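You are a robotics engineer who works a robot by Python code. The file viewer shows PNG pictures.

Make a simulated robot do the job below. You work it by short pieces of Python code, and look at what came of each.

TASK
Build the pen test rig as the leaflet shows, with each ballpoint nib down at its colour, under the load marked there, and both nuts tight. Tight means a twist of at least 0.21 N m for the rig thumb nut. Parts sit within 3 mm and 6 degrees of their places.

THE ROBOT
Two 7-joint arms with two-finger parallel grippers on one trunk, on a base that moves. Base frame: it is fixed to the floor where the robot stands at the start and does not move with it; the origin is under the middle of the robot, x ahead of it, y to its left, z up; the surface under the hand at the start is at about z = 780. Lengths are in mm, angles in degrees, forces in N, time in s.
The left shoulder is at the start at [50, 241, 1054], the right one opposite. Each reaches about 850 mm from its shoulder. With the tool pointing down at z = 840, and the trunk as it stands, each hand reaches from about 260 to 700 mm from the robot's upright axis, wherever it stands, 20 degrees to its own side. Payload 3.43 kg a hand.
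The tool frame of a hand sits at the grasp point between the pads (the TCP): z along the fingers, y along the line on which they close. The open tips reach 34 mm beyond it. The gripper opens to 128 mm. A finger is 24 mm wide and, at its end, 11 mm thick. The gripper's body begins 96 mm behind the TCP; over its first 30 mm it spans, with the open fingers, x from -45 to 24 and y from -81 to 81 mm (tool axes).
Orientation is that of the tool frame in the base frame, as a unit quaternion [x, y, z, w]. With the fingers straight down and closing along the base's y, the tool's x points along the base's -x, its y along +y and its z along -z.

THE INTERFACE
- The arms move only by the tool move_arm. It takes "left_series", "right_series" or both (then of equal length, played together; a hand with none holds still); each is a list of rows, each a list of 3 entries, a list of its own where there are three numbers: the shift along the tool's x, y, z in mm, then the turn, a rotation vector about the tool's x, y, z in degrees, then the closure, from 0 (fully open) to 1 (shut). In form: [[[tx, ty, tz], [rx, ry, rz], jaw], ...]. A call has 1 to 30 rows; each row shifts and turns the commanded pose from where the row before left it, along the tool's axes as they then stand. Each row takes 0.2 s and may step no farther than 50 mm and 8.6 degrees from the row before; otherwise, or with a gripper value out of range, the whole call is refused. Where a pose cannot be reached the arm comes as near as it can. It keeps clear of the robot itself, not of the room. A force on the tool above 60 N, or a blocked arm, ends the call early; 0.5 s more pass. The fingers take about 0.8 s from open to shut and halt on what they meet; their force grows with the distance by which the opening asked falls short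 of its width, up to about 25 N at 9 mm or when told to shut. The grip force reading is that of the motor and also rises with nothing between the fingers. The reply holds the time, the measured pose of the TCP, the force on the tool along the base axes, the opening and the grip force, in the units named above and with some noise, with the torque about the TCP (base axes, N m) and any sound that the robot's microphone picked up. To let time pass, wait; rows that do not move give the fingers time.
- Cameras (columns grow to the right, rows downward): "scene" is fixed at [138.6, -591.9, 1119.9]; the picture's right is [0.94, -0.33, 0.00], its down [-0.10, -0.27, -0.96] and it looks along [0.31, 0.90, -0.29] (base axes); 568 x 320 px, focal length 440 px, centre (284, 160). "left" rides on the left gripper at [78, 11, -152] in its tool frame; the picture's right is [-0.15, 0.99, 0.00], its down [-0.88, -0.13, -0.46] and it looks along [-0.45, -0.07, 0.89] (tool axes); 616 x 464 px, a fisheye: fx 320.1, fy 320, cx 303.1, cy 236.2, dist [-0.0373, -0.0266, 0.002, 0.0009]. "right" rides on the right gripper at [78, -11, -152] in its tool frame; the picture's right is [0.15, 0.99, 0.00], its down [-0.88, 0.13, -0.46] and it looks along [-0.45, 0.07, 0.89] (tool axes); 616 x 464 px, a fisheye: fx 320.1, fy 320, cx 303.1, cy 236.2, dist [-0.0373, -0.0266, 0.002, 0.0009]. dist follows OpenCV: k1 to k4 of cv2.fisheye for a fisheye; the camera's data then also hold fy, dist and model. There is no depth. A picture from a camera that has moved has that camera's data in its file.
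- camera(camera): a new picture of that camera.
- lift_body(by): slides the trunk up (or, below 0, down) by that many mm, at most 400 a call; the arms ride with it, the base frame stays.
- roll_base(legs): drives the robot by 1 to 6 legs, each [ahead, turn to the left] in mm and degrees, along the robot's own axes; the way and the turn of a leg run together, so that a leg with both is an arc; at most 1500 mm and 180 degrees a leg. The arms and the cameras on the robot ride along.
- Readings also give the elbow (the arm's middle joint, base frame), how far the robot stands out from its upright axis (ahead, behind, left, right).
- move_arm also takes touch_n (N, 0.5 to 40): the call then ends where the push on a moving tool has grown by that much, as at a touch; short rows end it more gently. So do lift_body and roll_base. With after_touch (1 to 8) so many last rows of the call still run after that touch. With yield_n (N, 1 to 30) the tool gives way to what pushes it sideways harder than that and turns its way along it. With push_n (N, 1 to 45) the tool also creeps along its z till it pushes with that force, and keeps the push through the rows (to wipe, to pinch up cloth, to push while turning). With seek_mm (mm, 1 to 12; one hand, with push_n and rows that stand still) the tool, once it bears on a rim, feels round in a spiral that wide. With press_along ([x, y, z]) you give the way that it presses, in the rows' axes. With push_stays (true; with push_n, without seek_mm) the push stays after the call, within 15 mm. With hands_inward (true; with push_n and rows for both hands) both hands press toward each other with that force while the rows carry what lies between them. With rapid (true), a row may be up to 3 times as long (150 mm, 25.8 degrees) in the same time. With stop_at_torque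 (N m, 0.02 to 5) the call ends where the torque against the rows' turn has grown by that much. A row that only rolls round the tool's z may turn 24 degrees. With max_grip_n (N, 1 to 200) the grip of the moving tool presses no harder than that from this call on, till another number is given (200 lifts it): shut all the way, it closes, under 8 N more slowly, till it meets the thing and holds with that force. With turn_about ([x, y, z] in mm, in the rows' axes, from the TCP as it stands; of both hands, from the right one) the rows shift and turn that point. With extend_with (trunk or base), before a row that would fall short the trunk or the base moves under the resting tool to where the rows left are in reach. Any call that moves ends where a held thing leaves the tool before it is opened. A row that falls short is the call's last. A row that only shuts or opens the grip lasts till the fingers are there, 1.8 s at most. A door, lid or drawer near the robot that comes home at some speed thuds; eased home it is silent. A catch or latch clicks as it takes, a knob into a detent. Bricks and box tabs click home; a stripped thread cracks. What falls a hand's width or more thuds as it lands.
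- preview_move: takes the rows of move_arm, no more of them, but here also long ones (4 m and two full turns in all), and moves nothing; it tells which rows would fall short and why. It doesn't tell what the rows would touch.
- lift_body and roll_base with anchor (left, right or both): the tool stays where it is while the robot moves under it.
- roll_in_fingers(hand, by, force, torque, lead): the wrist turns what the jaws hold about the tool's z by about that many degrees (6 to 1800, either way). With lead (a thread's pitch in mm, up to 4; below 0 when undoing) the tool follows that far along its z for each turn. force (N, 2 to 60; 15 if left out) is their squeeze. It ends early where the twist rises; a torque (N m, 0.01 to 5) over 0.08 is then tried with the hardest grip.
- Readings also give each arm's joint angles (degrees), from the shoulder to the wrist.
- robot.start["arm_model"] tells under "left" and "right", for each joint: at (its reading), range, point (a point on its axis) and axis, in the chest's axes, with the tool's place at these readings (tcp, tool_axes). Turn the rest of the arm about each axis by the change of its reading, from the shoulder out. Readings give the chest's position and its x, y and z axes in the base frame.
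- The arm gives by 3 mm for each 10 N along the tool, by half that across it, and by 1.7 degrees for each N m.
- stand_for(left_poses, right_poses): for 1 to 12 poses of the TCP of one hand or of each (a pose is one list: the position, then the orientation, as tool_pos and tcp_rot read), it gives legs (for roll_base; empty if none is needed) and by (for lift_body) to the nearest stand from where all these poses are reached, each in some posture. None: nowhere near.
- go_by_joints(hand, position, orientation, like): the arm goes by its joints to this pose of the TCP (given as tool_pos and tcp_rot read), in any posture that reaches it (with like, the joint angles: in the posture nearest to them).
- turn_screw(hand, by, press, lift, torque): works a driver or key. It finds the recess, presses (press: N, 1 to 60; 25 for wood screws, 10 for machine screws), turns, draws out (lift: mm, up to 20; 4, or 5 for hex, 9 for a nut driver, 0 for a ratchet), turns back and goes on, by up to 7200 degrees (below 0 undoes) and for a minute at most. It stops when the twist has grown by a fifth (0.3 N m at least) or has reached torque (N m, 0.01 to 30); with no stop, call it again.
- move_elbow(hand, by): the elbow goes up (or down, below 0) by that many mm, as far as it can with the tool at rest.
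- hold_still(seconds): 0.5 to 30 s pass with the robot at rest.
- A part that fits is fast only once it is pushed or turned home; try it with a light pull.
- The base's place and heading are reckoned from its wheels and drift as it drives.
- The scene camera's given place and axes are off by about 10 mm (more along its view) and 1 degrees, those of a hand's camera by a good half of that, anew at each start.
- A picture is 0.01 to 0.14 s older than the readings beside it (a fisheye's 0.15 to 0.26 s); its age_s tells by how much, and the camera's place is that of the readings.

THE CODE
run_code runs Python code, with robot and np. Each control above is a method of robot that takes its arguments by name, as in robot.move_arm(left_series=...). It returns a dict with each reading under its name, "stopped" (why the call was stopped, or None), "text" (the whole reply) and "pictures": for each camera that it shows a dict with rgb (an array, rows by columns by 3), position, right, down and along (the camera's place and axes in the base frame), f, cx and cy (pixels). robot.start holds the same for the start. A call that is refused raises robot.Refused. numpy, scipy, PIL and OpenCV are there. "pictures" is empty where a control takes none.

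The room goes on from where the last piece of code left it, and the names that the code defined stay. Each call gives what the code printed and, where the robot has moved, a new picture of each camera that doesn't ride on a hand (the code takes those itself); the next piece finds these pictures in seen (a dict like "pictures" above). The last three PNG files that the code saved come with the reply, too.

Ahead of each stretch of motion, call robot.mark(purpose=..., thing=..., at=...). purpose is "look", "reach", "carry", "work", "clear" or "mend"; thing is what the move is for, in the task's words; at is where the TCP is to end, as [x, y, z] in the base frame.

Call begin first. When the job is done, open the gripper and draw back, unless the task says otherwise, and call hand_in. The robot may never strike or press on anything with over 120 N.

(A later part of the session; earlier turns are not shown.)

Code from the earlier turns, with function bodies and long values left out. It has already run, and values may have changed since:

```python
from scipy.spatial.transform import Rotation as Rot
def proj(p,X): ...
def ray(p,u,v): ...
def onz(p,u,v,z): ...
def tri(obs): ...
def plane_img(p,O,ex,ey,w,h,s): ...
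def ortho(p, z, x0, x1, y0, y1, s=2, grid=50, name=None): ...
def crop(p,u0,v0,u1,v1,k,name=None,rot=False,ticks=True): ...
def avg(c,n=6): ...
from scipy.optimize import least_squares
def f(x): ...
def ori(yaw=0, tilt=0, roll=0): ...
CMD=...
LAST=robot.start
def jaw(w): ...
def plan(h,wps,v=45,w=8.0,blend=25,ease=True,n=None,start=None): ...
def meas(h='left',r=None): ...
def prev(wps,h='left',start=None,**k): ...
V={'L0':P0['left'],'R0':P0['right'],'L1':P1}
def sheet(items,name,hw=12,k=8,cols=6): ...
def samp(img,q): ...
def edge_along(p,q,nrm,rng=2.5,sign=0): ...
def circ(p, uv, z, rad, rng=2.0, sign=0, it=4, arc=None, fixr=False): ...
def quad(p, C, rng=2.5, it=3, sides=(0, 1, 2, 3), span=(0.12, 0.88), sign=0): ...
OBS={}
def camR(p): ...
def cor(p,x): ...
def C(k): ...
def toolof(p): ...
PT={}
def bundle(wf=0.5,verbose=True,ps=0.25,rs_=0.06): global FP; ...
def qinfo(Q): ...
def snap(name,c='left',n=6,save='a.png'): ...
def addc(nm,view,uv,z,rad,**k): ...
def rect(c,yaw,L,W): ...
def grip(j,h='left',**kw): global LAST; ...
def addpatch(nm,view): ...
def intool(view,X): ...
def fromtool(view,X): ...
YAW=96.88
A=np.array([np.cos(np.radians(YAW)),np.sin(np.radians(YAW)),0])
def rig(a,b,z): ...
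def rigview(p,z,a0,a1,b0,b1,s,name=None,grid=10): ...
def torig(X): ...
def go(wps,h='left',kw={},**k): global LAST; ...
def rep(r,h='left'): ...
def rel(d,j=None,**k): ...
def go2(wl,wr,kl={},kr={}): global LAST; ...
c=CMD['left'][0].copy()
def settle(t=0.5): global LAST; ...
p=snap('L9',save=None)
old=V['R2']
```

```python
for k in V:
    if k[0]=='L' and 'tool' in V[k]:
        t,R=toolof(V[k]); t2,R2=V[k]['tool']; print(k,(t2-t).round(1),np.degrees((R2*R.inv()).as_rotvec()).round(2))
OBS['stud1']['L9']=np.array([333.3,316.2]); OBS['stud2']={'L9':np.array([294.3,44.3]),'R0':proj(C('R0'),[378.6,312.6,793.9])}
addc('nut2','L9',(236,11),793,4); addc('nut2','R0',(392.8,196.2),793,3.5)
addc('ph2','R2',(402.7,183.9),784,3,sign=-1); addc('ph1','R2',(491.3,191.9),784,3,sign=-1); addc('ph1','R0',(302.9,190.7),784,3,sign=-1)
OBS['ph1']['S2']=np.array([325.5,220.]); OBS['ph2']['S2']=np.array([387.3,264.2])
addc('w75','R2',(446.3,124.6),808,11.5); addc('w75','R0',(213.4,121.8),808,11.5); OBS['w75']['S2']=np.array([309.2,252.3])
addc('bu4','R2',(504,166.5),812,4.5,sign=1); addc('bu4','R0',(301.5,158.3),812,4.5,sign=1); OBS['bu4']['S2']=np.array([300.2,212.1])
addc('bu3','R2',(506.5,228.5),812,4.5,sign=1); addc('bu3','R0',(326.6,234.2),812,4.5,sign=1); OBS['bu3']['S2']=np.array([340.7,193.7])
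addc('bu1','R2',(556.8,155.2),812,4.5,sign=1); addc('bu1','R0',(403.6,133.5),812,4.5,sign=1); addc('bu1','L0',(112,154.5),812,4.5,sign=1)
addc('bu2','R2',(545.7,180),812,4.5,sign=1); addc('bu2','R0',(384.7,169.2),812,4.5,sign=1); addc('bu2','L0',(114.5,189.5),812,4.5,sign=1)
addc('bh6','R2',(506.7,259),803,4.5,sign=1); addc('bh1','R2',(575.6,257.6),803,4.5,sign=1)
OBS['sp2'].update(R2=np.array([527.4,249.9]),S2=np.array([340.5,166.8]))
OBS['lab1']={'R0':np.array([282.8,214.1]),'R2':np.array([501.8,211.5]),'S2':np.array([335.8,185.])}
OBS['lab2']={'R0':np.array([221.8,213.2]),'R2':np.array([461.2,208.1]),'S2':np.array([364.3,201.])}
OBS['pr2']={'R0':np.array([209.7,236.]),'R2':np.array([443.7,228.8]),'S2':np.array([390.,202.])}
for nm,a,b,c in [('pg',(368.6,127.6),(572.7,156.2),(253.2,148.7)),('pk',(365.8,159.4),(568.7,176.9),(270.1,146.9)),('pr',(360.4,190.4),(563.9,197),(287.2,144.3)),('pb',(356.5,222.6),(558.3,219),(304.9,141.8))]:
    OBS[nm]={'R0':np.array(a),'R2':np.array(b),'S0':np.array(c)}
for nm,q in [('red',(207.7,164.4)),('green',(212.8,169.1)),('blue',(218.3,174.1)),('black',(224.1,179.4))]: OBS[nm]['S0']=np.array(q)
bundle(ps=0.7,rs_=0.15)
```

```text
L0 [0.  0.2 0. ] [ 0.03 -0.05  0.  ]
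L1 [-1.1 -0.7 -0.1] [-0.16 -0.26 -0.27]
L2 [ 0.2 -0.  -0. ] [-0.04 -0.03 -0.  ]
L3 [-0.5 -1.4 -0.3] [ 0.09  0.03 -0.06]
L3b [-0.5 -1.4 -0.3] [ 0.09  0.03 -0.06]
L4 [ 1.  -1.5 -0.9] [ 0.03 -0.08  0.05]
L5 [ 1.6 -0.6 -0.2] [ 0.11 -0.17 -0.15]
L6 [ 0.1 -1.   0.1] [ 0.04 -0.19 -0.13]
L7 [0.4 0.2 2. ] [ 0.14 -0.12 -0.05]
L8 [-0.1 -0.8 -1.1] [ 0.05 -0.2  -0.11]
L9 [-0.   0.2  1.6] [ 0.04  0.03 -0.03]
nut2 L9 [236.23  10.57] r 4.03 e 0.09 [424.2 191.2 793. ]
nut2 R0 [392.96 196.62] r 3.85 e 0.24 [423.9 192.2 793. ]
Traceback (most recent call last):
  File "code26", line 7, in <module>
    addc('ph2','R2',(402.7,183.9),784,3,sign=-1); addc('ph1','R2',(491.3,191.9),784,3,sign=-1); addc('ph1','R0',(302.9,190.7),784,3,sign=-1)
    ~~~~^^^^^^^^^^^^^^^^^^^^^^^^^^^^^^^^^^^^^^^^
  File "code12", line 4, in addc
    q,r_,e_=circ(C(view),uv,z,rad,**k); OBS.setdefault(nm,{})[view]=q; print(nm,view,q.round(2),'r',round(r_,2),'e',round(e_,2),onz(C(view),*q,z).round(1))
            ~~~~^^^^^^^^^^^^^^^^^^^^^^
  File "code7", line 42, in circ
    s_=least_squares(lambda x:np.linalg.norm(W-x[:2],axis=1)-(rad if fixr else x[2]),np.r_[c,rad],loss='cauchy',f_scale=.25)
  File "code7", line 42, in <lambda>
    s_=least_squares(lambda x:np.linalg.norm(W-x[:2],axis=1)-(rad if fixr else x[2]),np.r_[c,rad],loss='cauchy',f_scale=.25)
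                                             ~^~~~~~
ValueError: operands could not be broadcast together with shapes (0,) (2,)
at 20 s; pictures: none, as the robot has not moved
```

```python
_addc=addc
def addc(nm,view,uv,z,rad,**k):
    try: _addc(nm,view,uv,z,rad,**k)
    except Exception as ex: print('FAIL',nm,view)
addc('ph2','R2',(402.7,183.9),784,3,sign=1); addc('ph1','R2',(491.3,191.9),784,3,sign=1); addc('ph1','R0',(302.9,190.7),784,3,sign=1)
OBS['ph1']['S2']=np.array([325.5,220.]); OBS['ph2']['S2']=np.array([387.3,264.2])
addc('w75','R2',(446.3,124.6),808,11.5); addc('w75','R0',(213.4,121.8),808,11.5); OBS['w75']['S2']=np.array([309.2,252.3])
addc('bu4','R2',(504,166.5),812,4.5,sign=1); addc('bu4','R0',(301.5,158.3),812,4.5,sign=1); OBS['bu4']['S2']=np.array([300.2,212.1])
addc('bu3','R2',(506.5,228.5),812,4.5,sign=1); addc('bu3','R0',(326.6,234.2),812,4.5,sign=1); OBS['bu3']['S2']=np.array([340.7,193.7])
addc('bu1','R2',(556.8,155.2),812,4.5,sign=1); addc('bu1','R0',(403.6,133.5),812,4.5,sign=1); addc('bu1','L0',(112,154.5),812,4.5,sign=1)
addc('bu2','R2',(545.7,180),812,4.5,sign=1); addc('bu2','R0',(384.7,169.2),812,4.5,sign=1); addc('bu2','L0',(114.5,189.5),812,4.5,sign=1)
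addc('bh6','R2',(506.7,259),803,4.5,sign=1); addc('bh1','R2',(575.6,257.6),803,4.5,sign=1)
OBS['sp2'].update(R2=np.array([527.4,249.9]),S2=np.array([340.5,166.8]))
OBS['lab1']={'R0':np.array([282.8,214.1]),'R2':np.array([501.8,211.5]),'S2':np.array([335.8,185.])}
OBS['lab2']={'R0':np.array([221.8,213.2]),'R2':np.array([461.2,208.1]),'S2':np.array([364.3,201.])}
OBS['pr2']={'R0':np.array([209.7,236.]),'R2':np.array([443.7,228.8]),'S2':np.array([390.,202.])}
for nm,a,b,c in [('pg',(368.6,127.6),(572.7,156.2),(253.2,148.7)),('pk',(365.8,159.4),(568.7,176.9),(270.1,146.9)),('pr',(360.4,190.4),(563.9,197),(287.2,144.3)),('pb',(356.5,222.6),(558.3,219),(304.9,141.8))]:
    OBS[nm]={'R0':np.array(a),'R2':np.array(b),'S0':np.array(c)}
for nm,q in [('red',(207.7,164.4)),('green',(212.8,169.1)),('blue',(218.3,174.1)),('black',(224.1,179.4))]: OBS[nm]['S0']=np.array(q)
bundle(ps=0.7,rs_=0.15)
for z in [783.5]:
    print([onz(C('R2'),u,v,z).round(1) for u,v in [(396.2,167.4),(499.5,179),(494,206),(393,198.6),(427.5,209.5),(391.3,173)]])
    print([onz(C('S2'),u,v,z).round(1) for u,v in [(387.5,243),(346,216.5)]])
```

```text
ph2 R2 [402.97 184.1 ] r 2.82 e 0.19 [ 461.8 -107.2  784. ]
ph1 R2 [491.71 192.13] r 2.94 e 0.11 [440.7  61.8 784. ]
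ph1 R0 [302.9  190.67] r 3.03 e 0.17 [439.7  63.  784. ]
w75 R2 [446.67 124.64] r 10.91 e 0.29 [353.5 -70.7 808. ]
w75 R0 [213.15 121.91] r 10.69 e 0.19 [352.5 -68.4 808. ]
bu4 R2 [504.4  166.81] r 4.21 e 0.17 [388.   51.7 812. ]
bu4 R0 [301.05 158.26] r 4.49 e 0.47 [386.6  52.4 812. ]
bu3 R2 [506.98 228.81] r 3.81 e 0.33 [490.9 103.5 812. ]
bu3 R0 [326.51 234.34] r 4.23 e 0.22 [489.5 104.4 812. ]
bu1 R2 [557.39 155.6 ] r 3.83 e 0.33 [330.7 178.2 812. ]
bu1 R0 [403.56 133.55] r 4.31 e 0.18 [328.9 179.  812. ]
bu1 L0 [111.57 154.68] r 4.17 e 0.09 [328.1 179.3 812. ]
bu2 R2 [546.17 180.42] r 3.99 e 0.5 [383.6 164.1 812. ]
bu2 R0 [384.69 169.32] r 4.37 e 0.2 [382.3 164.3 812. ]
bu2 L0 [114.07 189.58] r 4.1 e 0.22 [381.7 165.2 812. ]
bh6 R2 [507.1  259.43] r 3.85 e 0.19 [554.  144.4 803. ]
bh1 R2 [576.47 257.82] r 4.68 e 0.43 [523.1 394.1 803. ]
{'L': array([-0.83,  2.35,  9.04,  0.1 , -0.5 , -0.38]), 'R': array([-2.27,  0.86, 10.53,  0.4 ,  0.38, -0.48]), 'S': array([-1.25,  7.54, -0.45, -0.06, -0.01,  0.66])} fp [-0.45  1.18 -0.79] sd [0.47 0.56 1.05 0.14 0.13 0.08]
ring1 [504.1 522.4 792.7] {'L0': [-0.0, 0.1], 'L1': [0.2, -0.1], 'L2': [0.0, -0.1]}
nut1 [409.5 629.9 790.4] {'L0': [0.1, 0.1], 'L2': [0.1, -0.1]}
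bh1 [521.9 392.8 802.7] {'L0': [0.1, -0.0], 'L1': [-0.1, -0.1], 'L2': [-0.0, -0.0], 'R0': [0.2, -0.0], 'L3b': [0.0, 0.0], 'L4': [0.0, 0.0], 'L5': [-0.2, 0.1], 'L9': [-0.1, -0.1], 'R2': [-0.3, -0.1]}
bh6 [553.4 144.5 801.4] {'R0': [0.0, 0.2], 'L1': [-0.0, -0.0], 'R2': [-0.1, -0.2]}
w125 [356.6 621.8 804.4] {'L0': [0.1, 0.0], 'L2': [0.0, -0.1]}
sc1 [271.8 502.6 793.1] {'L0': [-0.1, 0.0], 'L2': [0.2, 0.0], 'L3b': [-0.1, 0.0]}
stud1 [329.6 499.9 886.7] {'L0': [0.0, -0.0], 'L2': [-0.1, -0.2], 'L9': [0.1, 0.3]}
red [295.3 430.2 793.3] {'L0': [0.0, -0.0], 'L2': [0.1, 0.1], 'R0': [-0.1, 0.0], 'L3b': [0.0, -0.0], 'L4': [0.1, 0.0], 'L9': [-0.1, -0.0], 'S0': [0.1, 0.1]}
green [300.2 390.5 793.2] {'L0': [0.1, -0.1], 'L2': [0.1, 0.0], 'R0': [-0.2, 0.0], 'L3b': [0.0, -0.0], 'L4': [-0.0, -0.0], 'L9': [-0.0, 0.1], 'S0': [0.0, -0.0]}
blue [305.1 350.8 793.2] {'L0': [0.1, -0.1], 'L2': [0.1, -0.0], 'R0': [-0.0, 0.0], 'L4': [-0.1, -0.0], 'L9': [0.0, -0.0], 'S0': [-0.1, -0.2]}
pin1 [432.3 574.9 805.6] {'L0': [-0.2, -0.2], 'L2': [-0.1, 0.2]}
pin2 [449.4 404.  806. ] {'L0': [-0.1, -0.0], 'L2': [-0.0, 0.1]}
pc1 [458.7 591.4 790.3] {'L0': [-0.2, -0.2], 'L2': [-0.1, 0.1]}
black [310.1 311.  793. ] {'L0': [0.1, -0.1], 'R0': [-0.1, -0.1], 'L5': [-0.1, 0.0], 'L9': [0.1, -0.2], 'S0': [-0.1, -0.2]}
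sp1 [458.2 342.4 850.7] {'L0': [0.1, 0.2], 'R0': [-0.0, 0.1], 'L1': [-0.1, 0.1], 'L5': [0.2, -0.0], 'L9': [0.1, 0.1]}
sp2 [507.5 140.7 849.2] {'R0': [-0.2, -0.2], 'L1': [0.1, 0.0], 'R2': [0.4, 0.2], 'S2': [-0.0, 0.1]}
sc2 [395.5 246.  792.9] {'L5': [0.0, -0.0], 'L0': [0.1, 0.0], 'R0': [0.0, 0.1]}
stud2 [360.9 251.5 885.9] {'L9': [0.1, 0.0], 'R0': [-0.1, 0.1]}
nut2 [424.6 192.3 789.9] {'L9': [-0.1, -0.0], 'R0': [0.1, -0.2]}
ph2 [ 462.7 -106.5  779.8] {'R2': [0.1, -0.0], 'S2': [0.1, 0.0]}
ph1 [441.1  62.8 780.8] {'R2': [-0.1, 0.0], 'R0': [0.0, 0.0], 'S2': [-0.1, -0.1]}
w75 [354.6 -69.8 801.5] {'R2': [-0.6, 0.2], 'R0': [0.1, -0.1], 'S2': [-0.2, -0.2]}
bu4 [388.2  52.  808.9] {'R2': [-0.3, -0.1], 'R0': [0.1, 0.1], 'S2': [-0.2, -0.2]}
bu3 [491.  104.5 809. ] {'R2': [-0.1, -0.2], 'R0': [0.0, 0.2], 'S2': [-0.1, -0.1]}
bu1 [329.7 178.4 810.4] {'R2': [-0.1, -0.2], 'R0': [0.1, 0.1], 'L0': [-0.0, 0.1]}
bu2 [383.2 164.  810.3] {'R2': [-0.2, -0.1], 'R0': [0.2, 0.1], 'L0': [-0.1, -0.0]}
lab1 [450.1  39.2 854.4] {'R0': [0.1, -0.1], 'R2': [0.1, -0.4], 'S2': [1.0, -0.2]}
lab2 [460.6 -36.9 852.9] {'R0': [0.1, -0.1], 'R2': [-0.2, -0.1], 'S2': [0.2, -0.2]}
pr2 [496.6 -52.6 851.2] {'R0': [-0.1, 0.2], 'R2': [0.4, -0.2], 'S2': [0.1, 0.2]}
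pg [323.4 106.8 913.1] {'R0': [-0.1, -0.0], 'R2': [0.3, 0.3], 'S0': [-0.3, 0.3]}
pk [355.3 110.8 912.1] {'R0': [-0.1, 0.0], 'R2': [0.4, 0.1], 'S0': [-0.0, 0.2]}
pr [387.4 112.  913.3] {'R0': [-0.1, -0.1], 'R2': [0.3, 0.3], 'S0': [-0.0, 0.2]}
pb [422.5 115.8 913.7] {'R0': [-0.1, -0.1], 'R2': [0.2, 0.3], 'S0': [-0.0, 0.2]}
{('f11', 'L0'): [-0.2, 0.5], ('f-11', 'L0'): [-0.4, 0.4], ('f1-1', 'L0'): [-0.1, -0.2], ('f-1-1', 'L0'): [1.0, -0.3], ('f11', 'L2'): [0.1, -0.1], ('f-11', 'L2'): [0.2, -0.0], ('f1-1', 'L2'): [-0.2, 0.2], ('f-1-1', 'L2'): [-0.2, -0.3], ('f11', 'L3b'): [0.3, -0.3], ('f1-1', 'L3b'): [-0.1, -0.1]}
{'L0': [0.0, 0.15, 0.21, -0.07, -0.06, -0.06], 'L1': [-0.45, -0.06, -0.69, 0.19, -0.02, -0.07], 'L2': [0.01, -0.25, -0.36, 0.04, 0.07, 0.07], 'L3b': [-0.05, 0.18, 0.43, -0.02, -0.03, 0.03], 'L4': [-0.49, 0.07, 0.26, -0.05, -0.04, -0.13], 'L5': [0.0, -0.19, 0.43, -0.02, -0.07, 0.01], 'L9': [0.29, 0.93, -0.65, -0.16, 0.02, -0.05]}
[array([ 438.4, -125.3,  783.5]), array([413.9,  69.5, 783.5]), array([463.5,  76.4, 783.5]), array([ 487.8, -117.8,  783.5]), array([495. , -54.4, 783.5]), array([ 448.5, -130.8,  783.5])]
[array([494.3, -55.9, 783.5]), array([479.3,  57.8, 783.5])]
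at 20 s; pictures: none, as the robot has not moved
```

```python
PC=np.array([451.6,-21.9,0]); PY=97.2
def dirs(y): a=np.array([np.cos(np.radians(y)),np.sin(np.radians(y)),0]); return a,np.array([a[1],-a[0],0])
pa,pb=dirs(PY)
G=PC-56*pa
print(G)
prev([(G+[0,0,985],ori(PY),jaw(62)),(G+[0,0,815],ori(PY))])
print(robot.preview_move(left_series=plan('left',[(G+[0,0,985],ori(PY),jaw(62)),(G+[0,0,815],ori(PY))])[0]).keys())
# plate pins
p=C('L9'); Qp=quad(p,rect(rig(-2.5,0,803.2),YAW,200,56),rng=3); print(torig(Qp))
```

```text
[458.61866108 -77.45842327   0.        ]
16 left hand would fall short: row 7, 8, 9, 10, 11, 12, 15 (row 7: joint 1, 2 at its end (1 is at the shoulder); short by 33.0 mm and 0.0 degrees; another posture of the arm reaches the last pose; with extend_with the robot looks for a place from which the rows are in reach)
dict_keys(['stopped', 'text', 'left hand would fall short', 'pictures'])
[[-101.53   28.38  803.2 ]
 [-102.31  -28.32  803.2 ]
 [  98.6   -28.72  803.2 ]
 [  98.46   27.09  803.2 ]]
at 20 s; pictures: scene
```

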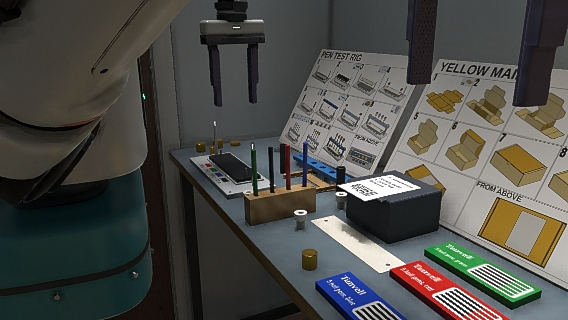

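```python
AM=robot.start['arm_model']
def fk(h,q,chest=(0,0,1053.7),all_=False):
    m=AM[h]; R=np.eye(3); t=np.zeros(3); pts=[];axs=[]
    for i in range(7):
        pnt=R@np.array(m['point'][i])+t; ax=R@np.array(m['axis'][i]); ax/=np.linalg.norm(ax); pts.append(pnt+chest); axs.append(ax)
        Ri=Rot.from_rotvec(ax*np.radians(q[i]-m['at'][i])).as_matrix(); R=Ri@R; t=Ri@(t-pnt)+pnt
    P_=R@np.array(m['tcp'])+t+chest; Rt=R@np.array(m['tool_axes']).T
    return (P_,Rt,np.array(pts),np.array(axs)) if all_ else (P_,Rt)
def ik(h,P_,R_,q0,chest=(0,0,1053.7),wq=0.02,margin=3):
    rg=np.array(AM[h]['range']); Rm=R_.as_matrix()
    def f(q):
        p_,r_=fk(h,q,chest); return np.r_[p_-P_,np.degrees(Rot.from_matrix(r_@Rm.T).as_rotvec())*4,wq*(q-q0)]
    s_=least_squares(f,np.clip(q0,rg[:,0]+margin+.1,rg[:,1]-margin-.1),bounds=(rg[:,0]+margin,rg[:,1]-margin)); return s_.x,np.linalg.norm(s_.fun[:6])
q=np.array(LAST['left_joint angles']); print(fk('left',q)[0],LAST['left_tool_pos'])
rng_=np.random.default_rng(0)
rg=np.array(AM['left']['range'])
for tgt,yw in [(G+[0,0,815],PY),(G+[0,0,815],PY-180),(rig(-56,0,840),YAW),(rig(-56,0,840),YAW-180)]:
    print(tgt.round(),yw); sol=[]
    for i in range(25):
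        q0=rng_.uniform(rg[:,0],rg[:,1]); x,e_=ik('left',tgt,ori(yw),q0,wq=0.003)
        if e_<1: sol.append(np.r_[x,fk('left',x,all_=True)[2][3]])
    for x in sorted(sol,key=lambda x:x[0])[::2]: print('  ',x.round().astype(int))
print(robot.stand_for(left_poses=[list(G+[0,0,815])+list(ori(PY).as_quat()),list(rig(-56,0,840))+list(ori(YAW).as_quat())])['text'])
print(robot.stand_for(right_poses=[list(G+[0,0,815])+list(ori(PY).as_quat()),list(rig(-56,0,840))+list(ori(YAW).as_quat())])['text'])
```

```text
[353.3817683  355.89321787 983.35678387] [353.2, 356.0, 983.2]
[459. -77. 815.] 97.2
   [  68   -9  -60   72 -124  112  -15  335  177  949]
   [  68   -9  -60   72   56 -112  165  335  177  949]
   [  80   -4  -77   72 -104   99  -10  354  201 1006]
   [ 102   -5 -107   72  -72   77  -10  352  197 1113]
[459. -77. 815.] -82.8
   [  68   -9  -60   72 -124  112  165  335  177  949]
   [  76   -5  -71   72 -110  104  169  349  195  984]
   [ 107   -7 -114   72  116  -72  -12  345  188 1136]
[352. 320. 840.] 96.88
   [ -45  109   44  126   99  -80  146  141  530 1124]
   [ -24  128   14  126  112  -59  139  146  484 1222]
   [ -21  144    2  126  127  -44  129  158  423 1282]
   [  43   66  -31  126   84 -112  146  155  520  966]
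   [  43   66  -31  126   84 -112  146  155  520  966]
   [ 105   76 -102  126   94  -90  147  143  537 1074]
   [ 141   68 -144  126  -79   77  -35  141  525 1142]
[352. 320. 840.] -83.12
   [ -30  118   24  126  105  -69  -37  142  511 1177]
   [ -21  144    2  126  -53   44  129  158  423 1282]
   [ -21  144    2  126  -53   44  129  158  423 1282]
   [ 43  66 -31 126 -96 112 146 155 520 966]
   [  86   76  -81  126  -88   95  147  145  537 1051]
   [  99   76  -95  126  -86   92  147  143  537 1066]
   [ 116   75 -114  126   96  -87  -34  142  536 1089]
   [ 141   68 -144  126  101  -77  -35  141  525 1142]
legs: [[0.0, -90.0], [75.0, 0.0], [0.0, 90.0]]
by: 0.0
legs: [[0.0, -90.0], [-225.0, 0.0], [0.0, 90.0]]
by: 0.0
at 20 s; pictures: scene
```

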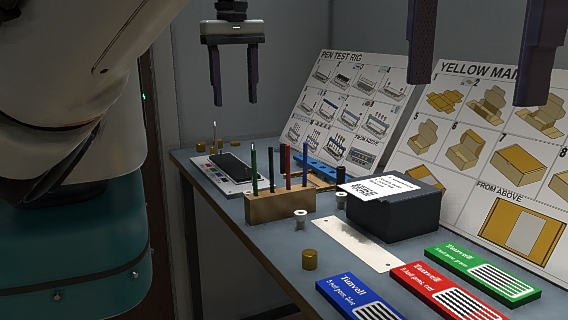

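```python
q=np.array(LAST['left_joint angles'])
def simj(q,q1,n=12):
    for s_ in np.linspace(0,1,n+1):
        P_,Rt,pts,_=fk('left',q+(q1-q)*s_,all_=True)
        print(round(s_,2),'tcp',P_.round(),'z',Rt[:,2].round(2),'cam',(P_+Rt@[78,11,-152]).round(),'el',pts[3].round(),'wr',pts[5].round())
for tgt,q0 in [(G+[0,0,980],[115,-5,-100,70,100,-95,-10]),(G+[0,0,980],[130,-5,-125,70,120,-80,-10]),(np.array([400,150,1030.]),[140,30,-130,100,120,-80,-20])]:
    x,e_=ik('left',tgt,ori(PY-180),np.array(q0,float),wq=0.01); print(tgt.round(),x.round(),e_); simj(q,x,10)
```

```text
[459. -77. 980.] [112.  -5. -91.  62. 111. -97. -14.] 0.0007123600341042575
0.0 tcp [353. 356. 983.] z [ 0.  0. -1.] cam [ 351.  277. 1135.] el [  79.  477. 1254.] wr [ 352.  356. 1219.]
0.1 tcp [363. 394. 981.] z [ 0.1  -0.2  -0.97] cam [ 339.  348. 1145.] el [  49.  519. 1193.] wr [ 339.  442. 1211.]
0.2 tcp [378. 406. 961.] z [ 0.17 -0.4  -0.9 ] cam [ 331.  397. 1125.] el [  46.  544. 1122.] wr [ 339.  501. 1174.]
0.3 tcp [404. 388. 934.] z [ 0.17 -0.57 -0.8 ] cam [ 338.  416. 1090.] el [  72.  551. 1055.] wr [ 363.  523. 1123.]
0.4 tcp [437. 339. 915.] z [ 0.11 -0.7  -0.7 ] cam [ 361.  403. 1054.] el [ 121.  539. 1003.] wr [ 410.  504. 1081.]
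0.5 tcp [468. 265. 910.] z [ 0.   -0.77 -0.64] cam [ 395.  362. 1031.] el [186. 510. 976.] wr [ 467.  446. 1062.]
0.6 tcp [487. 179. 919.] z [-0.13 -0.75 -0.64] cam [ 429.  300. 1026.] el [253. 464. 979.] wr [ 518.  357. 1071.]
0.7 tcp [491.  93. 936.] z [-0.24 -0.66 -0.71] cam [ 455.  226. 1038.] el [ 309.  406. 1008.] wr [ 547.  248. 1104.]
0.8 tcp [481.  18. 953.] z [-0.27 -0.49 -0.83] cam [ 469.  148. 1063.] el [ 345.  338. 1057.] wr [ 544.  133. 1149.]
0.9 tcp [467. -40. 966.] z [-0.19 -0.26 -0.95] cam [ 471.   73. 1095.] el [ 354.  266. 1115.] wr [ 512.   21. 1190.]
1.0 tcp [459. -77. 980.] z [ 0. -0. -1.] cam [4.600e+02 1.000e+00 1.132e+03] el [ 334.  192. 1170.] wr [ 459.  -77. 1216.]
[459. -77. 980.] [ 125.   -8. -112.   62.  133.  -86.  -21.] 0.0011745009932125241
0.0 tcp [353. 356. 983.] z [ 0.  0. -1.] cam [ 351.  277. 1135.] el [  79.  477. 1254.] wr [ 352.  356. 1219.]
0.1 tcp [362. 388. 980.] z [ 0.1  -0.25 -0.96] cam [ 338.  350. 1145.] el [  46.  520. 1191.] wr [ 337.  447. 1207.]
0.2 tcp [378. 392. 960.] z [ 0.17 -0.48 -0.86] cam [ 330.  398. 1124.] el [  44.  545. 1118.] wr [ 339.  506. 1163.]
0.3 tcp [407. 362. 938.] z [ 0.16 -0.67 -0.72] cam [ 340.  411. 1088.] el [  74.  551. 1051.] wr [ 368.  521. 1108.]
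0.4 tcp [440. 301. 927.] z [ 0.08 -0.8  -0.59] cam [ 367.  389. 1054.] el [ 130.  537. 1004.] wr [ 421.  490. 1066.]
0.5 tcp [465. 218. 931.] z [-0.06 -0.85 -0.52] cam [ 401.  337. 1036.] el [200. 505. 986.] wr [ 480.  419. 1053.]
0.6 tcp [475. 127. 945.] z [-0.22 -0.82 -0.53] cam [ 431.  266. 1035.] el [ 267.  457. 1001.] wr [ 526.  320. 1071.]
0.7 tcp [468.  44. 959.] z [-0.33 -0.7  -0.63] cam [ 450.  189. 1048.] el [ 319.  396. 1043.] wr [ 545.  209. 1109.]
0.8 tcp [454. -21. 965.] z [-0.34 -0.51 -0.79] cam [ 458.  116. 1068.] el [ 344.  327. 1104.] wr [ 535.   99. 1152.]
0.9 tcp [448. -60. 968.] z [-0.23 -0.27 -0.94] cam [ 461.   54. 1095.] el [ 339.  253. 1168.] wr [ 503.    2. 1189.]
1.0 tcp [459. -77. 980.] z [ 0. -0. -1.] cam [4.600e+02 1.000e+00 1.132e+03] el [ 304.  180. 1222.] wr [ 459.  -77. 1216.]
[ 400.  150. 1030.] [ 144.   32. -120.  101.  134.  -87.  -27.] 0.0004898786946395396
0.0 tcp [353. 356. 983.] z [ 0.  0. -1.] cam [ 351.  277. 1135.] el [  79.  477. 1254.] wr [ 352.  356. 1219.]
0.1 tcp [346. 383. 984.] z [ 0.08 -0.18 -0.98] cam [ 321.  333. 1146.] el [  38.  510. 1209.] wr [ 326.  425. 1216.]
0.2 tcp [346. 384. 974.] z [ 0.14 -0.36 -0.92] cam [ 296.  370. 1137.] el [  22.  534. 1154.] wr [ 313.  470. 1192.]
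0.3 tcp [356. 362. 964.] z [ 0.15 -0.53 -0.84] cam [ 285.  386. 1117.] el [  32.  548. 1101.] wr [ 321.  487. 1161.]
0.4 tcp [372. 320. 961.] z [ 0.11 -0.65 -0.75] cam [ 289.  384. 1096.] el [  66.  551. 1061.] wr [ 347.  474. 1138.]
0.5 tcp [385. 268. 967.] z [ 0.02 -0.71 -0.7 ] cam [ 305.  366. 1082.] el [ 116.  545. 1043.] wr [ 381.  436. 1133.]
0.6 tcp [391. 215. 979.] z [-0.08 -0.7  -0.71] cam [ 328.  337. 1080.] el [ 168.  528. 1052.] wr [ 411.  379. 1147.]
0.7 tcp [390. 169. 991.] z [-0.16 -0.61 -0.78] cam [ 351.  304. 1089.] el [ 213.  503. 1086.] wr [ 428.  312. 1175.]
0.8 tcp [ 388.  141. 1000.] z [-0.17 -0.45 -0.88] cam [ 373.  272. 1109.] el [ 241.  471. 1139.] wr [ 429.  247. 1207.]
0.9 tcp [ 390.  134. 1010.] z [-0.12 -0.24 -0.96] cam [ 390.  245. 1140.] el [ 243.  433. 1204.] wr [ 417.  190. 1238.]
1.0 tcp [ 400.  150. 1030.] z [ 0. -0. -1.] cam [ 401.  229. 1182.] el [ 219.  390. 1268.] wr [ 400.  150. 1266.]
at 20 s; pictures: none, as the robot has not moved
```

```python
tgt=np.array([430,30,1035.]); x,e_=ik('left',tgt,ori(PY-180),np.array([135,8,-118,78,132,-88,-22.]),wq=0.01); print(x.round(),e_); simj(q,x,10)
zs=[fk('left',q+(x-q)*s_)[0][2] for s_ in np.linspace(0,1,30)]; assert min(zs)>950
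robot.mark(purpose="reach",thing="paper strip",at=list(G+[0,0,816]))
LAST=robot.go_by_joints(hand='left',position=[float(a) for a in tgt],orientation=[float(a) for a in ori(PY-180).as_quat()],like=[float(a) for a in x])
CMD['left'][0]=tgt; CMD['left'][1]=ori(PY-180); rep(LAST)
p=snap('L10'); print(toolof(V['L10'])[0])
```

```text
[ 136.   11. -113.   82.  136.  -87.  -23.] 0.00026240463839283706
0.0 tcp [353. 356. 983.] z [ 0.  0. -1.] cam [ 351.  277. 1135.] el [  79.  477. 1254.] wr [ 352.  356. 1219.]
0.1 tcp [354. 383. 984.] z [ 0.1  -0.22 -0.97] cam [ 329.  340. 1148.] el [  42.  515. 1200.] wr [ 331.  435. 1213.]
0.2 tcp [363. 384. 973.] z [ 0.16 -0.44 -0.89] cam [ 312.  381. 1136.] el [  33.  540. 1136.] wr [ 325.  487. 1182.]
0.3 tcp [382. 357. 961.] z [ 0.16 -0.62 -0.77] cam [ 312.  396. 1112.] el [  55.  551. 1076.] wr [ 344.  503. 1143.]
0.4 tcp [406. 306. 960.] z [ 0.09 -0.75 -0.66] cam [ 327.  385. 1089.] el [ 102.  547. 1034.] wr [ 384.  482. 1115.]
0.5 tcp [425. 239. 971.] z [-0.03 -0.8  -0.6 ] cam [ 353.  352. 1077.] el [ 163.  528. 1019.] wr [ 432.  428. 1112.]
0.6 tcp [432. 168. 988.] z [-0.16 -0.78 -0.61] cam [ 380.  303. 1079.] el [ 226.  497. 1034.] wr [ 470.  351. 1132.]
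0.7 tcp [ 428.  104. 1004.] z [-0.25 -0.67 -0.7 ] cam [ 402.  247. 1093.] el [ 275.  454. 1077.] wr [ 488.  262. 1169.]
0.8 tcp [ 420.   56. 1013.] z [-0.26 -0.49 -0.83] cam [ 416.  193. 1116.] el [ 302.  402. 1139.] wr [ 482.  172. 1209.]
0.9 tcp [ 418.   31. 1020.] z [-0.18 -0.26 -0.95] cam [ 426.  145. 1147.] el [ 299.  345. 1208.] wr [ 460.   93. 1244.]
1.0 tcp [ 430.   30. 1035.] z [-0.  0. -1.] cam [ 431.  109. 1187.] el [ 268.  283. 1271.] wr [ 430.   30. 1271.]
Traceback (most recent call last):
  File "code31", line 5, in <module>
    LAST=robot.go_by_joints(hand='left',position=[float(a) for a in tgt],orientation=[float(a) for a in ori(PY-180).as_quat()],like=[float(a) for a in x])
Refused: it found no way there; nothing moved
at 20 s; pictures: scene
```

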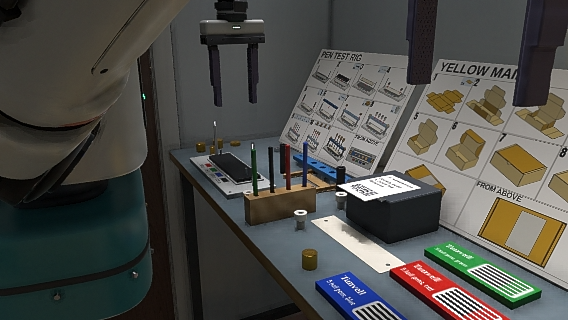

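```python
done=False
for tgt,yw,q0 in [([410,100,1050],PY-180,[135,20,-110,90,130,-90,-22]),([400,150,1030],PY-180,[144,32,-120,101,134,-87,-27]),([400,150,1080],PY-180,[135,30,-100,95,125,-100,-25]),([380,220,1060],PY-180,[135,45,-105,105,120,-100,-30])]:
    tgt=np.array(tgt,float); x,e_=ik('left',tgt,ori(yw),np.array(q0,float),wq=0.01)
    Ps=np.array([fk('left',q+(x-q)*s_)[0] for s_ in np.linspace(0,1,30)]); print(tgt,x.round(),round(e_,2),Ps.min(0).round(),Ps.max(0).round())
    if Ps[:,2].min()<952 or e_>1: continue
    try:
        LAST=robot.go_by_joints(hand='left',position=[float(a) for a in tgt],orientation=[float(a) for a in ori(yw).as_quat()],like=[float(a) for a in x])
        CMD['left'][0]=tgt; CMD['left'][1]=ori(yw); rep(LAST); done=True; break
    except robot.Refused as ex: print(ex)
if done: p=snap('L10'); print(toolof(V['L10'])[0])
```

```text
[ 410.  100. 1050.] [ 137.   25. -109.   92.  132.  -92.  -22.] 0.0 [349.  98. 965.] [ 410.  388. 1050.]
it found no way there; nothing moved
[ 400.  150. 1030.] [ 144.   32. -120.  101.  134.  -87.  -27.] 0.0 [344. 133. 960.] [ 400.  386. 1030.]
it found no way there; nothing moved
[ 400.  150. 1080.] [ 135.   33. -101.   94.  128. -102.  -22.] 0.0 [344. 150. 973.] [ 402.  394. 1080.]
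it found no way there; nothing moved
[ 380.  220. 1060.] [ 137.   47. -104.  103.  126. -103.  -26.] 0.0 [335. 217. 970.] [ 380.  397. 1060.]
it found no way there; nothing moved
at 20 s; pictures: scene
```

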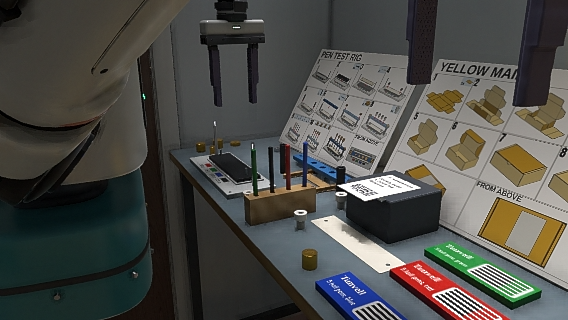

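```python
def pv(tgt,R,h='left'):
    p0,R0,j0=CMD[h]
    row=[[float(a) for a in R0.inv().apply(np.array(tgt)-p0)],[float(a) for a in np.degrees((R0.inv()*R).as_rotvec())],j0]
    print(np.round(tgt),robot.preview_move(**{h+'_series':[row]})['text'])
for tgt in [[430,30,1035],[410,100,1050],[400,150,1030],G+[0,0,960],G+[0,0,815]]:
    for yw in [97,20,-80]:
        print(yw,end=' '); pv(tgt,ori(yw))
print(robot.stand_for(left_poses=[list(G+[0,0,815])+list(ori(PY-180).as_quat()),list(rig(-56,0,840))+list(ori(YAW-180).as_quat())])['text'])
```

```text
97 [ 430   30 1035] left hand would fall short: row 1 (row 1: joint 2 at its end (1 is at the shoulder); short by 102.0 mm and 0.0 degrees; another posture of the arm reaches the last pose; with extend_with the robot looks for a place from which the rows are in reach)
20 [ 430   30 1035] left hand would fall short: row 1 (row 1: joint 2 at its end (1 is at the shoulder); short by 103.0 mm and 23.0 degrees; another posture of the arm reaches the last pose; with extend_with the robot looks for a place from which the rows are in reach)
-80 [ 430   30 1035] left hand would fall short: row 1 (row 1: joint 2 at its end (1 is at the shoulder); short by 102.0 mm and 53.0 degrees; another posture of the arm reaches the last pose; with extend_with the robot looks for a place from which the rows are in reach)
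97 [ 410  100 1050] left hand would fall short: row 1 (row 1: joint 2 at its end (1 is at the shoulder); short by 34.0 mm and 0.0 degrees; another posture of the arm reaches the last pose; with extend_with the robot looks for a place from which the rows are in reach)
20 [ 410  100 1050] left hand would fall short: row 1 (row 1: joint 2 at its end (1 is at the shoulder); short by 34.0 mm and 10.0 degrees; another posture of the arm reaches the last pose; with extend_with the robot looks for a place from which the rows are in reach)
-80 [ 410  100 1050] left hand would fall short: row 1 (row 1: joint 2 at its end (1 is at the shoulder); short by 35.0 mm and 23.0 degrees; another posture of the arm reaches the last pose; with extend_with the robot looks for a place from which the rows are in reach)
97 [ 400  150 1030] every row is in reach
20 [ 400  150 1030] every row is in reach
-80 [ 400  150 1030] every row is in reach
97 [459. -77. 960.] left hand would fall short: row 1 (row 1: joint 1, 2 at its end (1 is at the shoulder); short by 204.0 mm and 0.0 degrees; another posture of the arm reaches the last pose; with extend_with the robot looks for a place from which the rows are in reach)
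20 [459. -77. 960.] left hand would fall short: row 1 (row 1: joint 1, 2 at its end (1 is at the shoulder); short by 204.0 mm and 35.0 degrees; another posture of the arm reaches the last pose; with extend_with the robot looks for a place from which the rows are in reach)
-80 [459. -77. 960.] left hand would fall short: row 1 (row 1: joint 1, 2 at its end (1 is at the shoulder); short by 204.0 mm and 81.0 degrees; another posture of the arm reaches the last pose; with extend_with the robot looks for a place from which the rows are in reach)
97 [459. -77. 815.] left hand would fall short: row 1 (row 1: joint 1, 2 at its end (1 is at the shoulder); short by 215.0 mm and 0.0 degrees; another posture of the arm reaches the last pose; with extend_with the robot looks for a place from which the rows are in reach)
20 [459. -77. 815.] left hand would fall short: row 1 (row 1: joint 1, 2 at its end (1 is at the shoulder); short by 215.0 mm and 35.0 degrees; another posture of the arm reaches the last pose; with extend_with the robot looks for a place from which the rows are in reach)
-80 [459. -77. 815.] left hand would fall short: row 1 (row 1: joint 1, 2 at its end (1 is at the shoulder); short by 214.0 mm and 79.0 degrees; another posture of the arm reaches the last pose; with extend_with the robot looks for a place from which the rows are in reach)
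legs: [[0.0, -90.0], [75.0, 0.0], [0.0, 90.0]]
by: 0.0
at 20 s; pictures: scene
```

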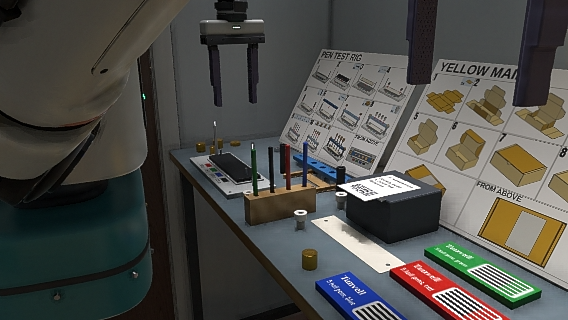

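```python
r=go([([365,330,1050],ori(70))])
q=np.array(LAST['left_joint angles'])
done=False
for tgt,yw,q0 in [([430,30,1050],PY-180,[135,8,-112,78,132,-88,-22]),([410,100,1060],PY-180,[137,25,-110,90,130,-90,-22]),([400,150,1060],PY-180,[144,32,-120,101,134,-87,-27]),([410,100,1060],PY-180,[150,18,-130,90,145,-80,-30]),([410,100,1060],PY-180,[120,30,-90,90,115,-105,-18])]:
    tgt=np.array(tgt,float); x,e_=ik('left',tgt,ori(yw),np.array(q0,float),wq=0.01)
    Ps=np.array([fk('left',q+(x-q)*s_)[0] for s_ in np.linspace(0,1,30)]); print(tgt,x.round(),round(e_,2),Ps.min(0).round(),Ps.max(0).round())
    if Ps[:,2].min()<952 or e_>1: continue
    try:
        LAST=robot.go_by_joints(hand='left',position=[float(a) for a in tgt],orientation=[float(a) for a in ori(yw).as_quat()],like=[float(a) for a in x])
        CMD['left'][0]=tgt; CMD['left'][1]=ori(yw); rep(LAST); done=True; break
    except robot.Refused as ex: print(ex)
p=snap('L10'); print(toolof(V['L10'])[0])
```

```text
t 21.5 pos [ 364.5  329.4 1045.3] d [-0.5 -0.6 -4.7] dR [-0.12 -0.23 -0.04] F [-0.6, 0.5, -0.2] T [-0.02, 0.0, 0.0] w 69.5 g 0.1 J [-7.1, 132.9, 25.6, 106.2, 134.7, -90.2, 99.1] el [94.4, 461.6, 1267.9]
[ 430.   30. 1050.] [ 136.   11. -111.   80.  135.  -91.  -22.] 0.0 [357.  29. 998.] [ 439.  401. 1052.]
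it found no way there; nothing moved
[ 410.  100. 1060.] [ 138.   24. -109.   91.  133.  -93.  -22.] 0.0 [ 349.   98. 1004.] [ 413.  400. 1060.]
it found no way there; nothing moved
[ 400.  150. 1060.] [ 146.   31. -118.   97.  136.  -91.  -29.] 0.0 [ 344.  137. 1005.] [ 400.  398. 1060.]
it found no way there; nothing moved
[ 410.  100. 1060.] [ 151.   18. -128.   91.  146.  -84.  -33.] 0.0 [ 350.   77. 1010.] [ 410.  390. 1060.]
it found no way there; nothing moved
[ 410.  100. 1060.] [ 122.   27.  -88.   91.  120. -105.  -14.] 0.0 [347. 100. 995.] [ 418.  407. 1060.]
it found no way there; nothing moved
[ 364.63236057  328.91666998 1046.75844617]
at 21 s; pictures: scene, a.png
```

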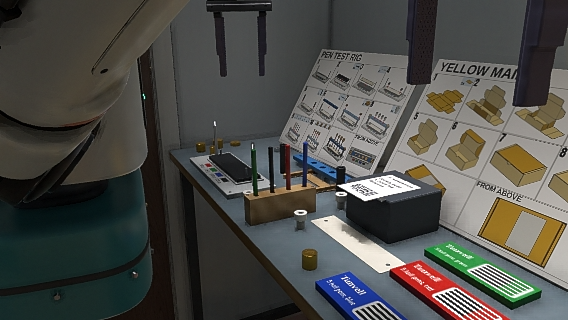

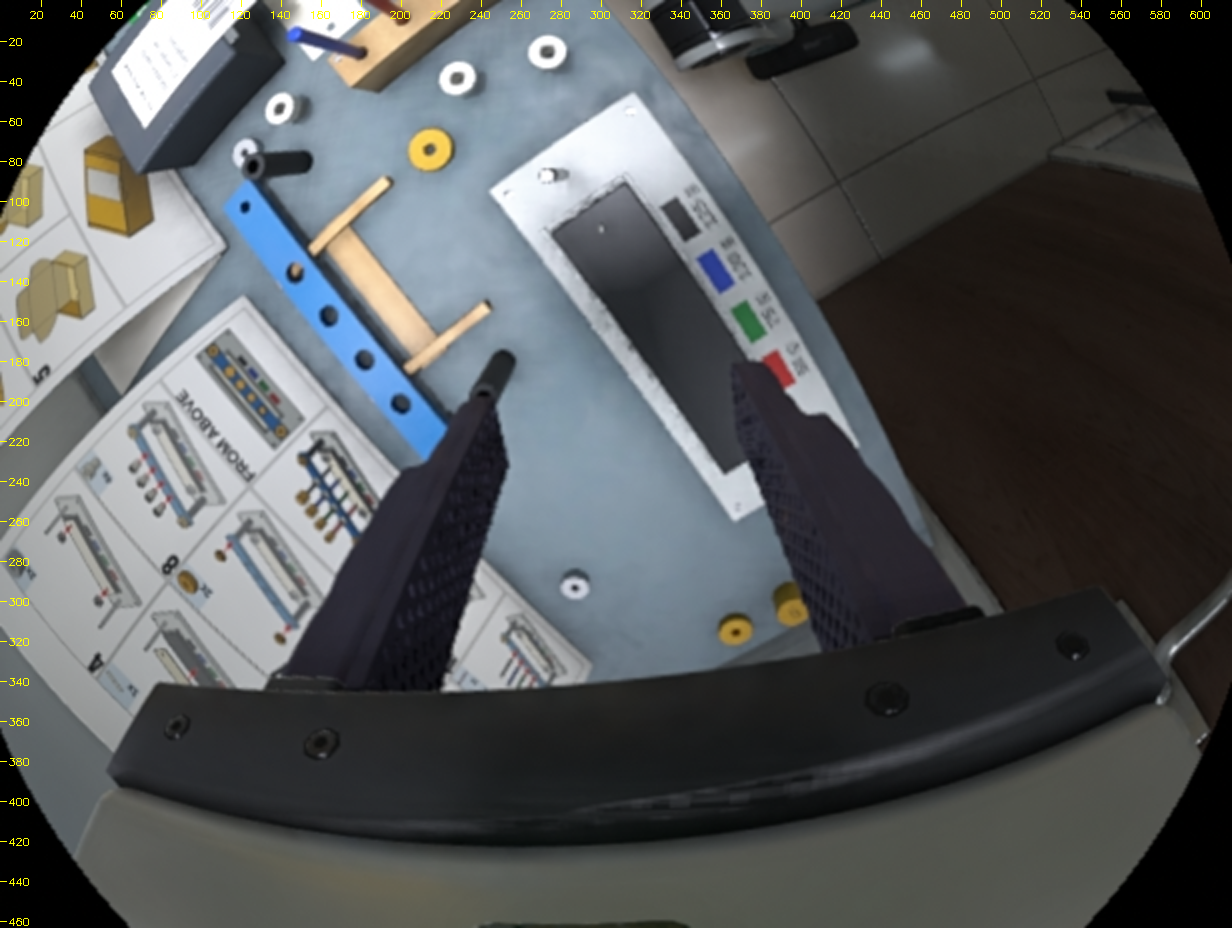

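```python
done=False
for tgt,yw in [([440,-10,1030],PY-180),([440,-10,1030],PY),([430,50,1030],PY-180),([430,50,1030],PY),([430,50,1030],20),([430,50,1120],20)]:
    tgt=np.array(tgt,float)
    try:
        LAST=robot.go_by_joints(hand='left',position=[float(a) for a in tgt],orientation=[float(a) for a in ori(yw).as_quat()])
        CMD['left'][0]=tgt; CMD['left'][1]=ori(yw); print(tgt,yw); rep(LAST); done=True; break
    except robot.Refused as ex: print(tgt,yw,ex)
if done: p=snap('L11'); print(toolof(V['L11'])[0])
```

```text
[ 440.  -10. 1030.] -82.8 it found no way there; nothing moved
[ 440.  -10. 1030.] 97.2 it found no way there; nothing moved
[ 430.   50. 1030.] -82.8 it found no way there; nothing moved
[ 430.   50. 1030.] 97.2 it found no way there; nothing moved
[ 430.   50. 1030.] 20 it found no way there; nothing moved
[ 430.   50. 1120.] 20 it found no way there; nothing moved
at 21 s; pictures: scene
```

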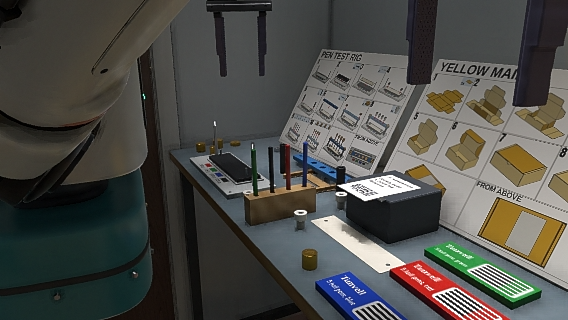

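```python
q=np.array(LAST['left_joint angles'])
def segd(P_,a,b):
    d=b-a; t=np.clip((P_-a)@d/(d@d+1e-9),0,1); return np.linalg.norm(P_-(a+t[:,None]*d),axis=1).max()
cands=[]
for tgt in [[400,200,1000],[380,300,1000],[360,380,1000],[330,450,1000],[320,450,970],[300,500,980],[300,420,980]]:
  for yw in [-83,0,70]:
    for q0 in [[140,60,-125,105,120,-90,0],[100,70,-80,105,100,-110,0],[40,75,-20,110,90,-112,0]]:
        tgt=np.array(tgt,float); q0=np.array(q0,float); q0[6]=yw+40
        x,e_=ik('left',tgt,ori(yw),q0,wq=0.01)
        if e_>1 or x[1]>90: continue
        F=[fk('left',q+(x-q)*s_,all_=True) for s_ in np.linspace(0,1,25)]
        Ps=np.array([f[0] for f in F]); W=np.array([f[2][5] for f in F]); tilt=max(np.degrees(np.arccos(-f[1][2,2])) for f in F)
        cands.append((tgt,yw,x,Ps[:,2].min()))
        print(len(cands)-1,tgt,yw,x.round().astype(int),'dev',round(segd(Ps,Ps[0],Ps[-1])),'wdev',round(segd(W,W[0],W[-1])),'zmin',round(Ps[:,2].min()),'tilt',round(tilt))
ortho(C('L9'),0,-900,500,200,1600,0.8,grid=100,name='a.png');ortho(C('L0'),0,-400,1000,200,1600,0.8,grid=100,name='b.png');
```

```text
code36:13: RuntimeWarning: invalid value encountered in arccos
  Ps=np.array([f[0] for f in F]); W=np.array([f[2][5] for f in F]); tilt=max(np.degrees(np.arccos(-f[1][2,2])) for f in F)
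0 [ 400.  200. 1000.] -83 [ 141   42 -120  107  126  -88  -29] dev 83 wdev 209 zmin 975 tilt 41
1 [ 400.  200. 1000.] -83 [ 108   46  -78  107  110 -109  -17] dev 97 wdev 191 zmin 964 tilt 29
2 [ 400.  200. 1000.] -83 [ 105   45  -74  107  109 -112  -16] dev 98 wdev 190 zmin 962 tilt 28
3 [ 400.  200. 1000.] 0 [ 141   42 -120  107  126  -88   54] dev 83 wdev 209 zmin 975 tilt 41
4 [ 400.  200. 1000.] 0 [ 108   46  -78  107  110 -109   66] dev 97 wdev 192 zmin 964 tilt 29
5 [ 400.  200. 1000.] 0 [ 105   45  -74  107  109 -112   67] dev 98 wdev 190 zmin 962 tilt 28
6 [ 400.  200. 1000.] 70 [ 141   42 -120  107  126  -88  124] dev 83 wdev 209 zmin 975 tilt 41
7 [ 400.  200. 1000.] 70 [ 108   46  -78  107  110 -109  136] dev 97 wdev 192 zmin 964 tilt 29
8 [ 400.  200. 1000.] 70 [ 105   45  -74  107  109 -112  137] dev 98 wdev 190 zmin 962 tilt 28
9 [ 380.  300. 1000.] -83 [ 146   59 -124  110  120  -96  -38] dev 108 wdev 215 zmin 964 tilt 33
10 [ 380.  300. 1000.] -83 [ 112   63  -82  110  110 -112  -31] dev 115 wdev 193 zmin 968 tilt 23
11 [ 380.  300. 1000.] -83 [ 112   63  -82  110  110 -112  -31] dev 115 wdev 193 zmin 968 tilt 23
12 [ 380.  300. 1000.] 0 [ 146   59 -124  110  120  -96   45] dev 108 wdev 215 zmin 964 tilt 33
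13 [ 380.  300. 1000.] 0 [ 112   63  -82  110  110 -112   52] dev 115 wdev 193 zmin 968 tilt 23
14 [ 380.  300. 1000.] 0 [ 112   63  -82  110  110 -112   52] dev 115 wdev 193 zmin 968 tilt 23
15 [ 380.  300. 1000.] 70 [ 146   59 -124  110  120  -96  115] dev 108 wdev 215 zmin 964 tilt 33
16 [ 380.  300. 1000.] 70 [ 112   63  -82  110  110 -112  122] dev 115 wdev 193 zmin 968 tilt 23
17 [ 380.  300. 1000.] 70 [ 112   63  -82  110  110 -112  122] dev 115 wdev 193 zmin 968 tilt 23
18 [ 360.  380. 1000.] -83 [ 150   72 -124  109  113 -106  -48] dev 89 wdev 172 zmin 960 tilt 26
19 [ 360.  380. 1000.] -83 [ 130   74 -102  109  110 -112  -45] dev 91 wdev 161 zmin 967 tilt 21
20 [ 360.  380. 1000.] -83 [ 130   74 -102  109  110 -112  -45] dev 91 wdev 161 zmin 967 tilt 21
21 [ 360.  380. 1000.] 0 [ 150   72 -124  109  113 -106   35] dev 89 wdev 172 zmin 960 tilt 26
22 [ 360.  380. 1000.] 0 [ 130   74 -102  109  110 -112   38] dev 91 wdev 161 zmin 967 tilt 21
23 [ 360.  380. 1000.] 0 [ 130   74 -102  109  110 -112   38] dev 91 wdev 161 zmin 967 tilt 21
24 [ 360.  380. 1000.] 70 [ 150   72 -124  109  113 -106  105] dev 89 wdev 172 zmin 960 tilt 26
25 [ 360.  380. 1000.] 70 [ 130   74 -102  109  110 -112  108] dev 91 wdev 161 zmin 967 tilt 21
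26 [ 360.  380. 1000.] 70 [ 130   74 -102  109  110 -112  108] dev 91 wdev 161 zmin 967 tilt 21
at 21 s; pictures: a.png, b.png
```

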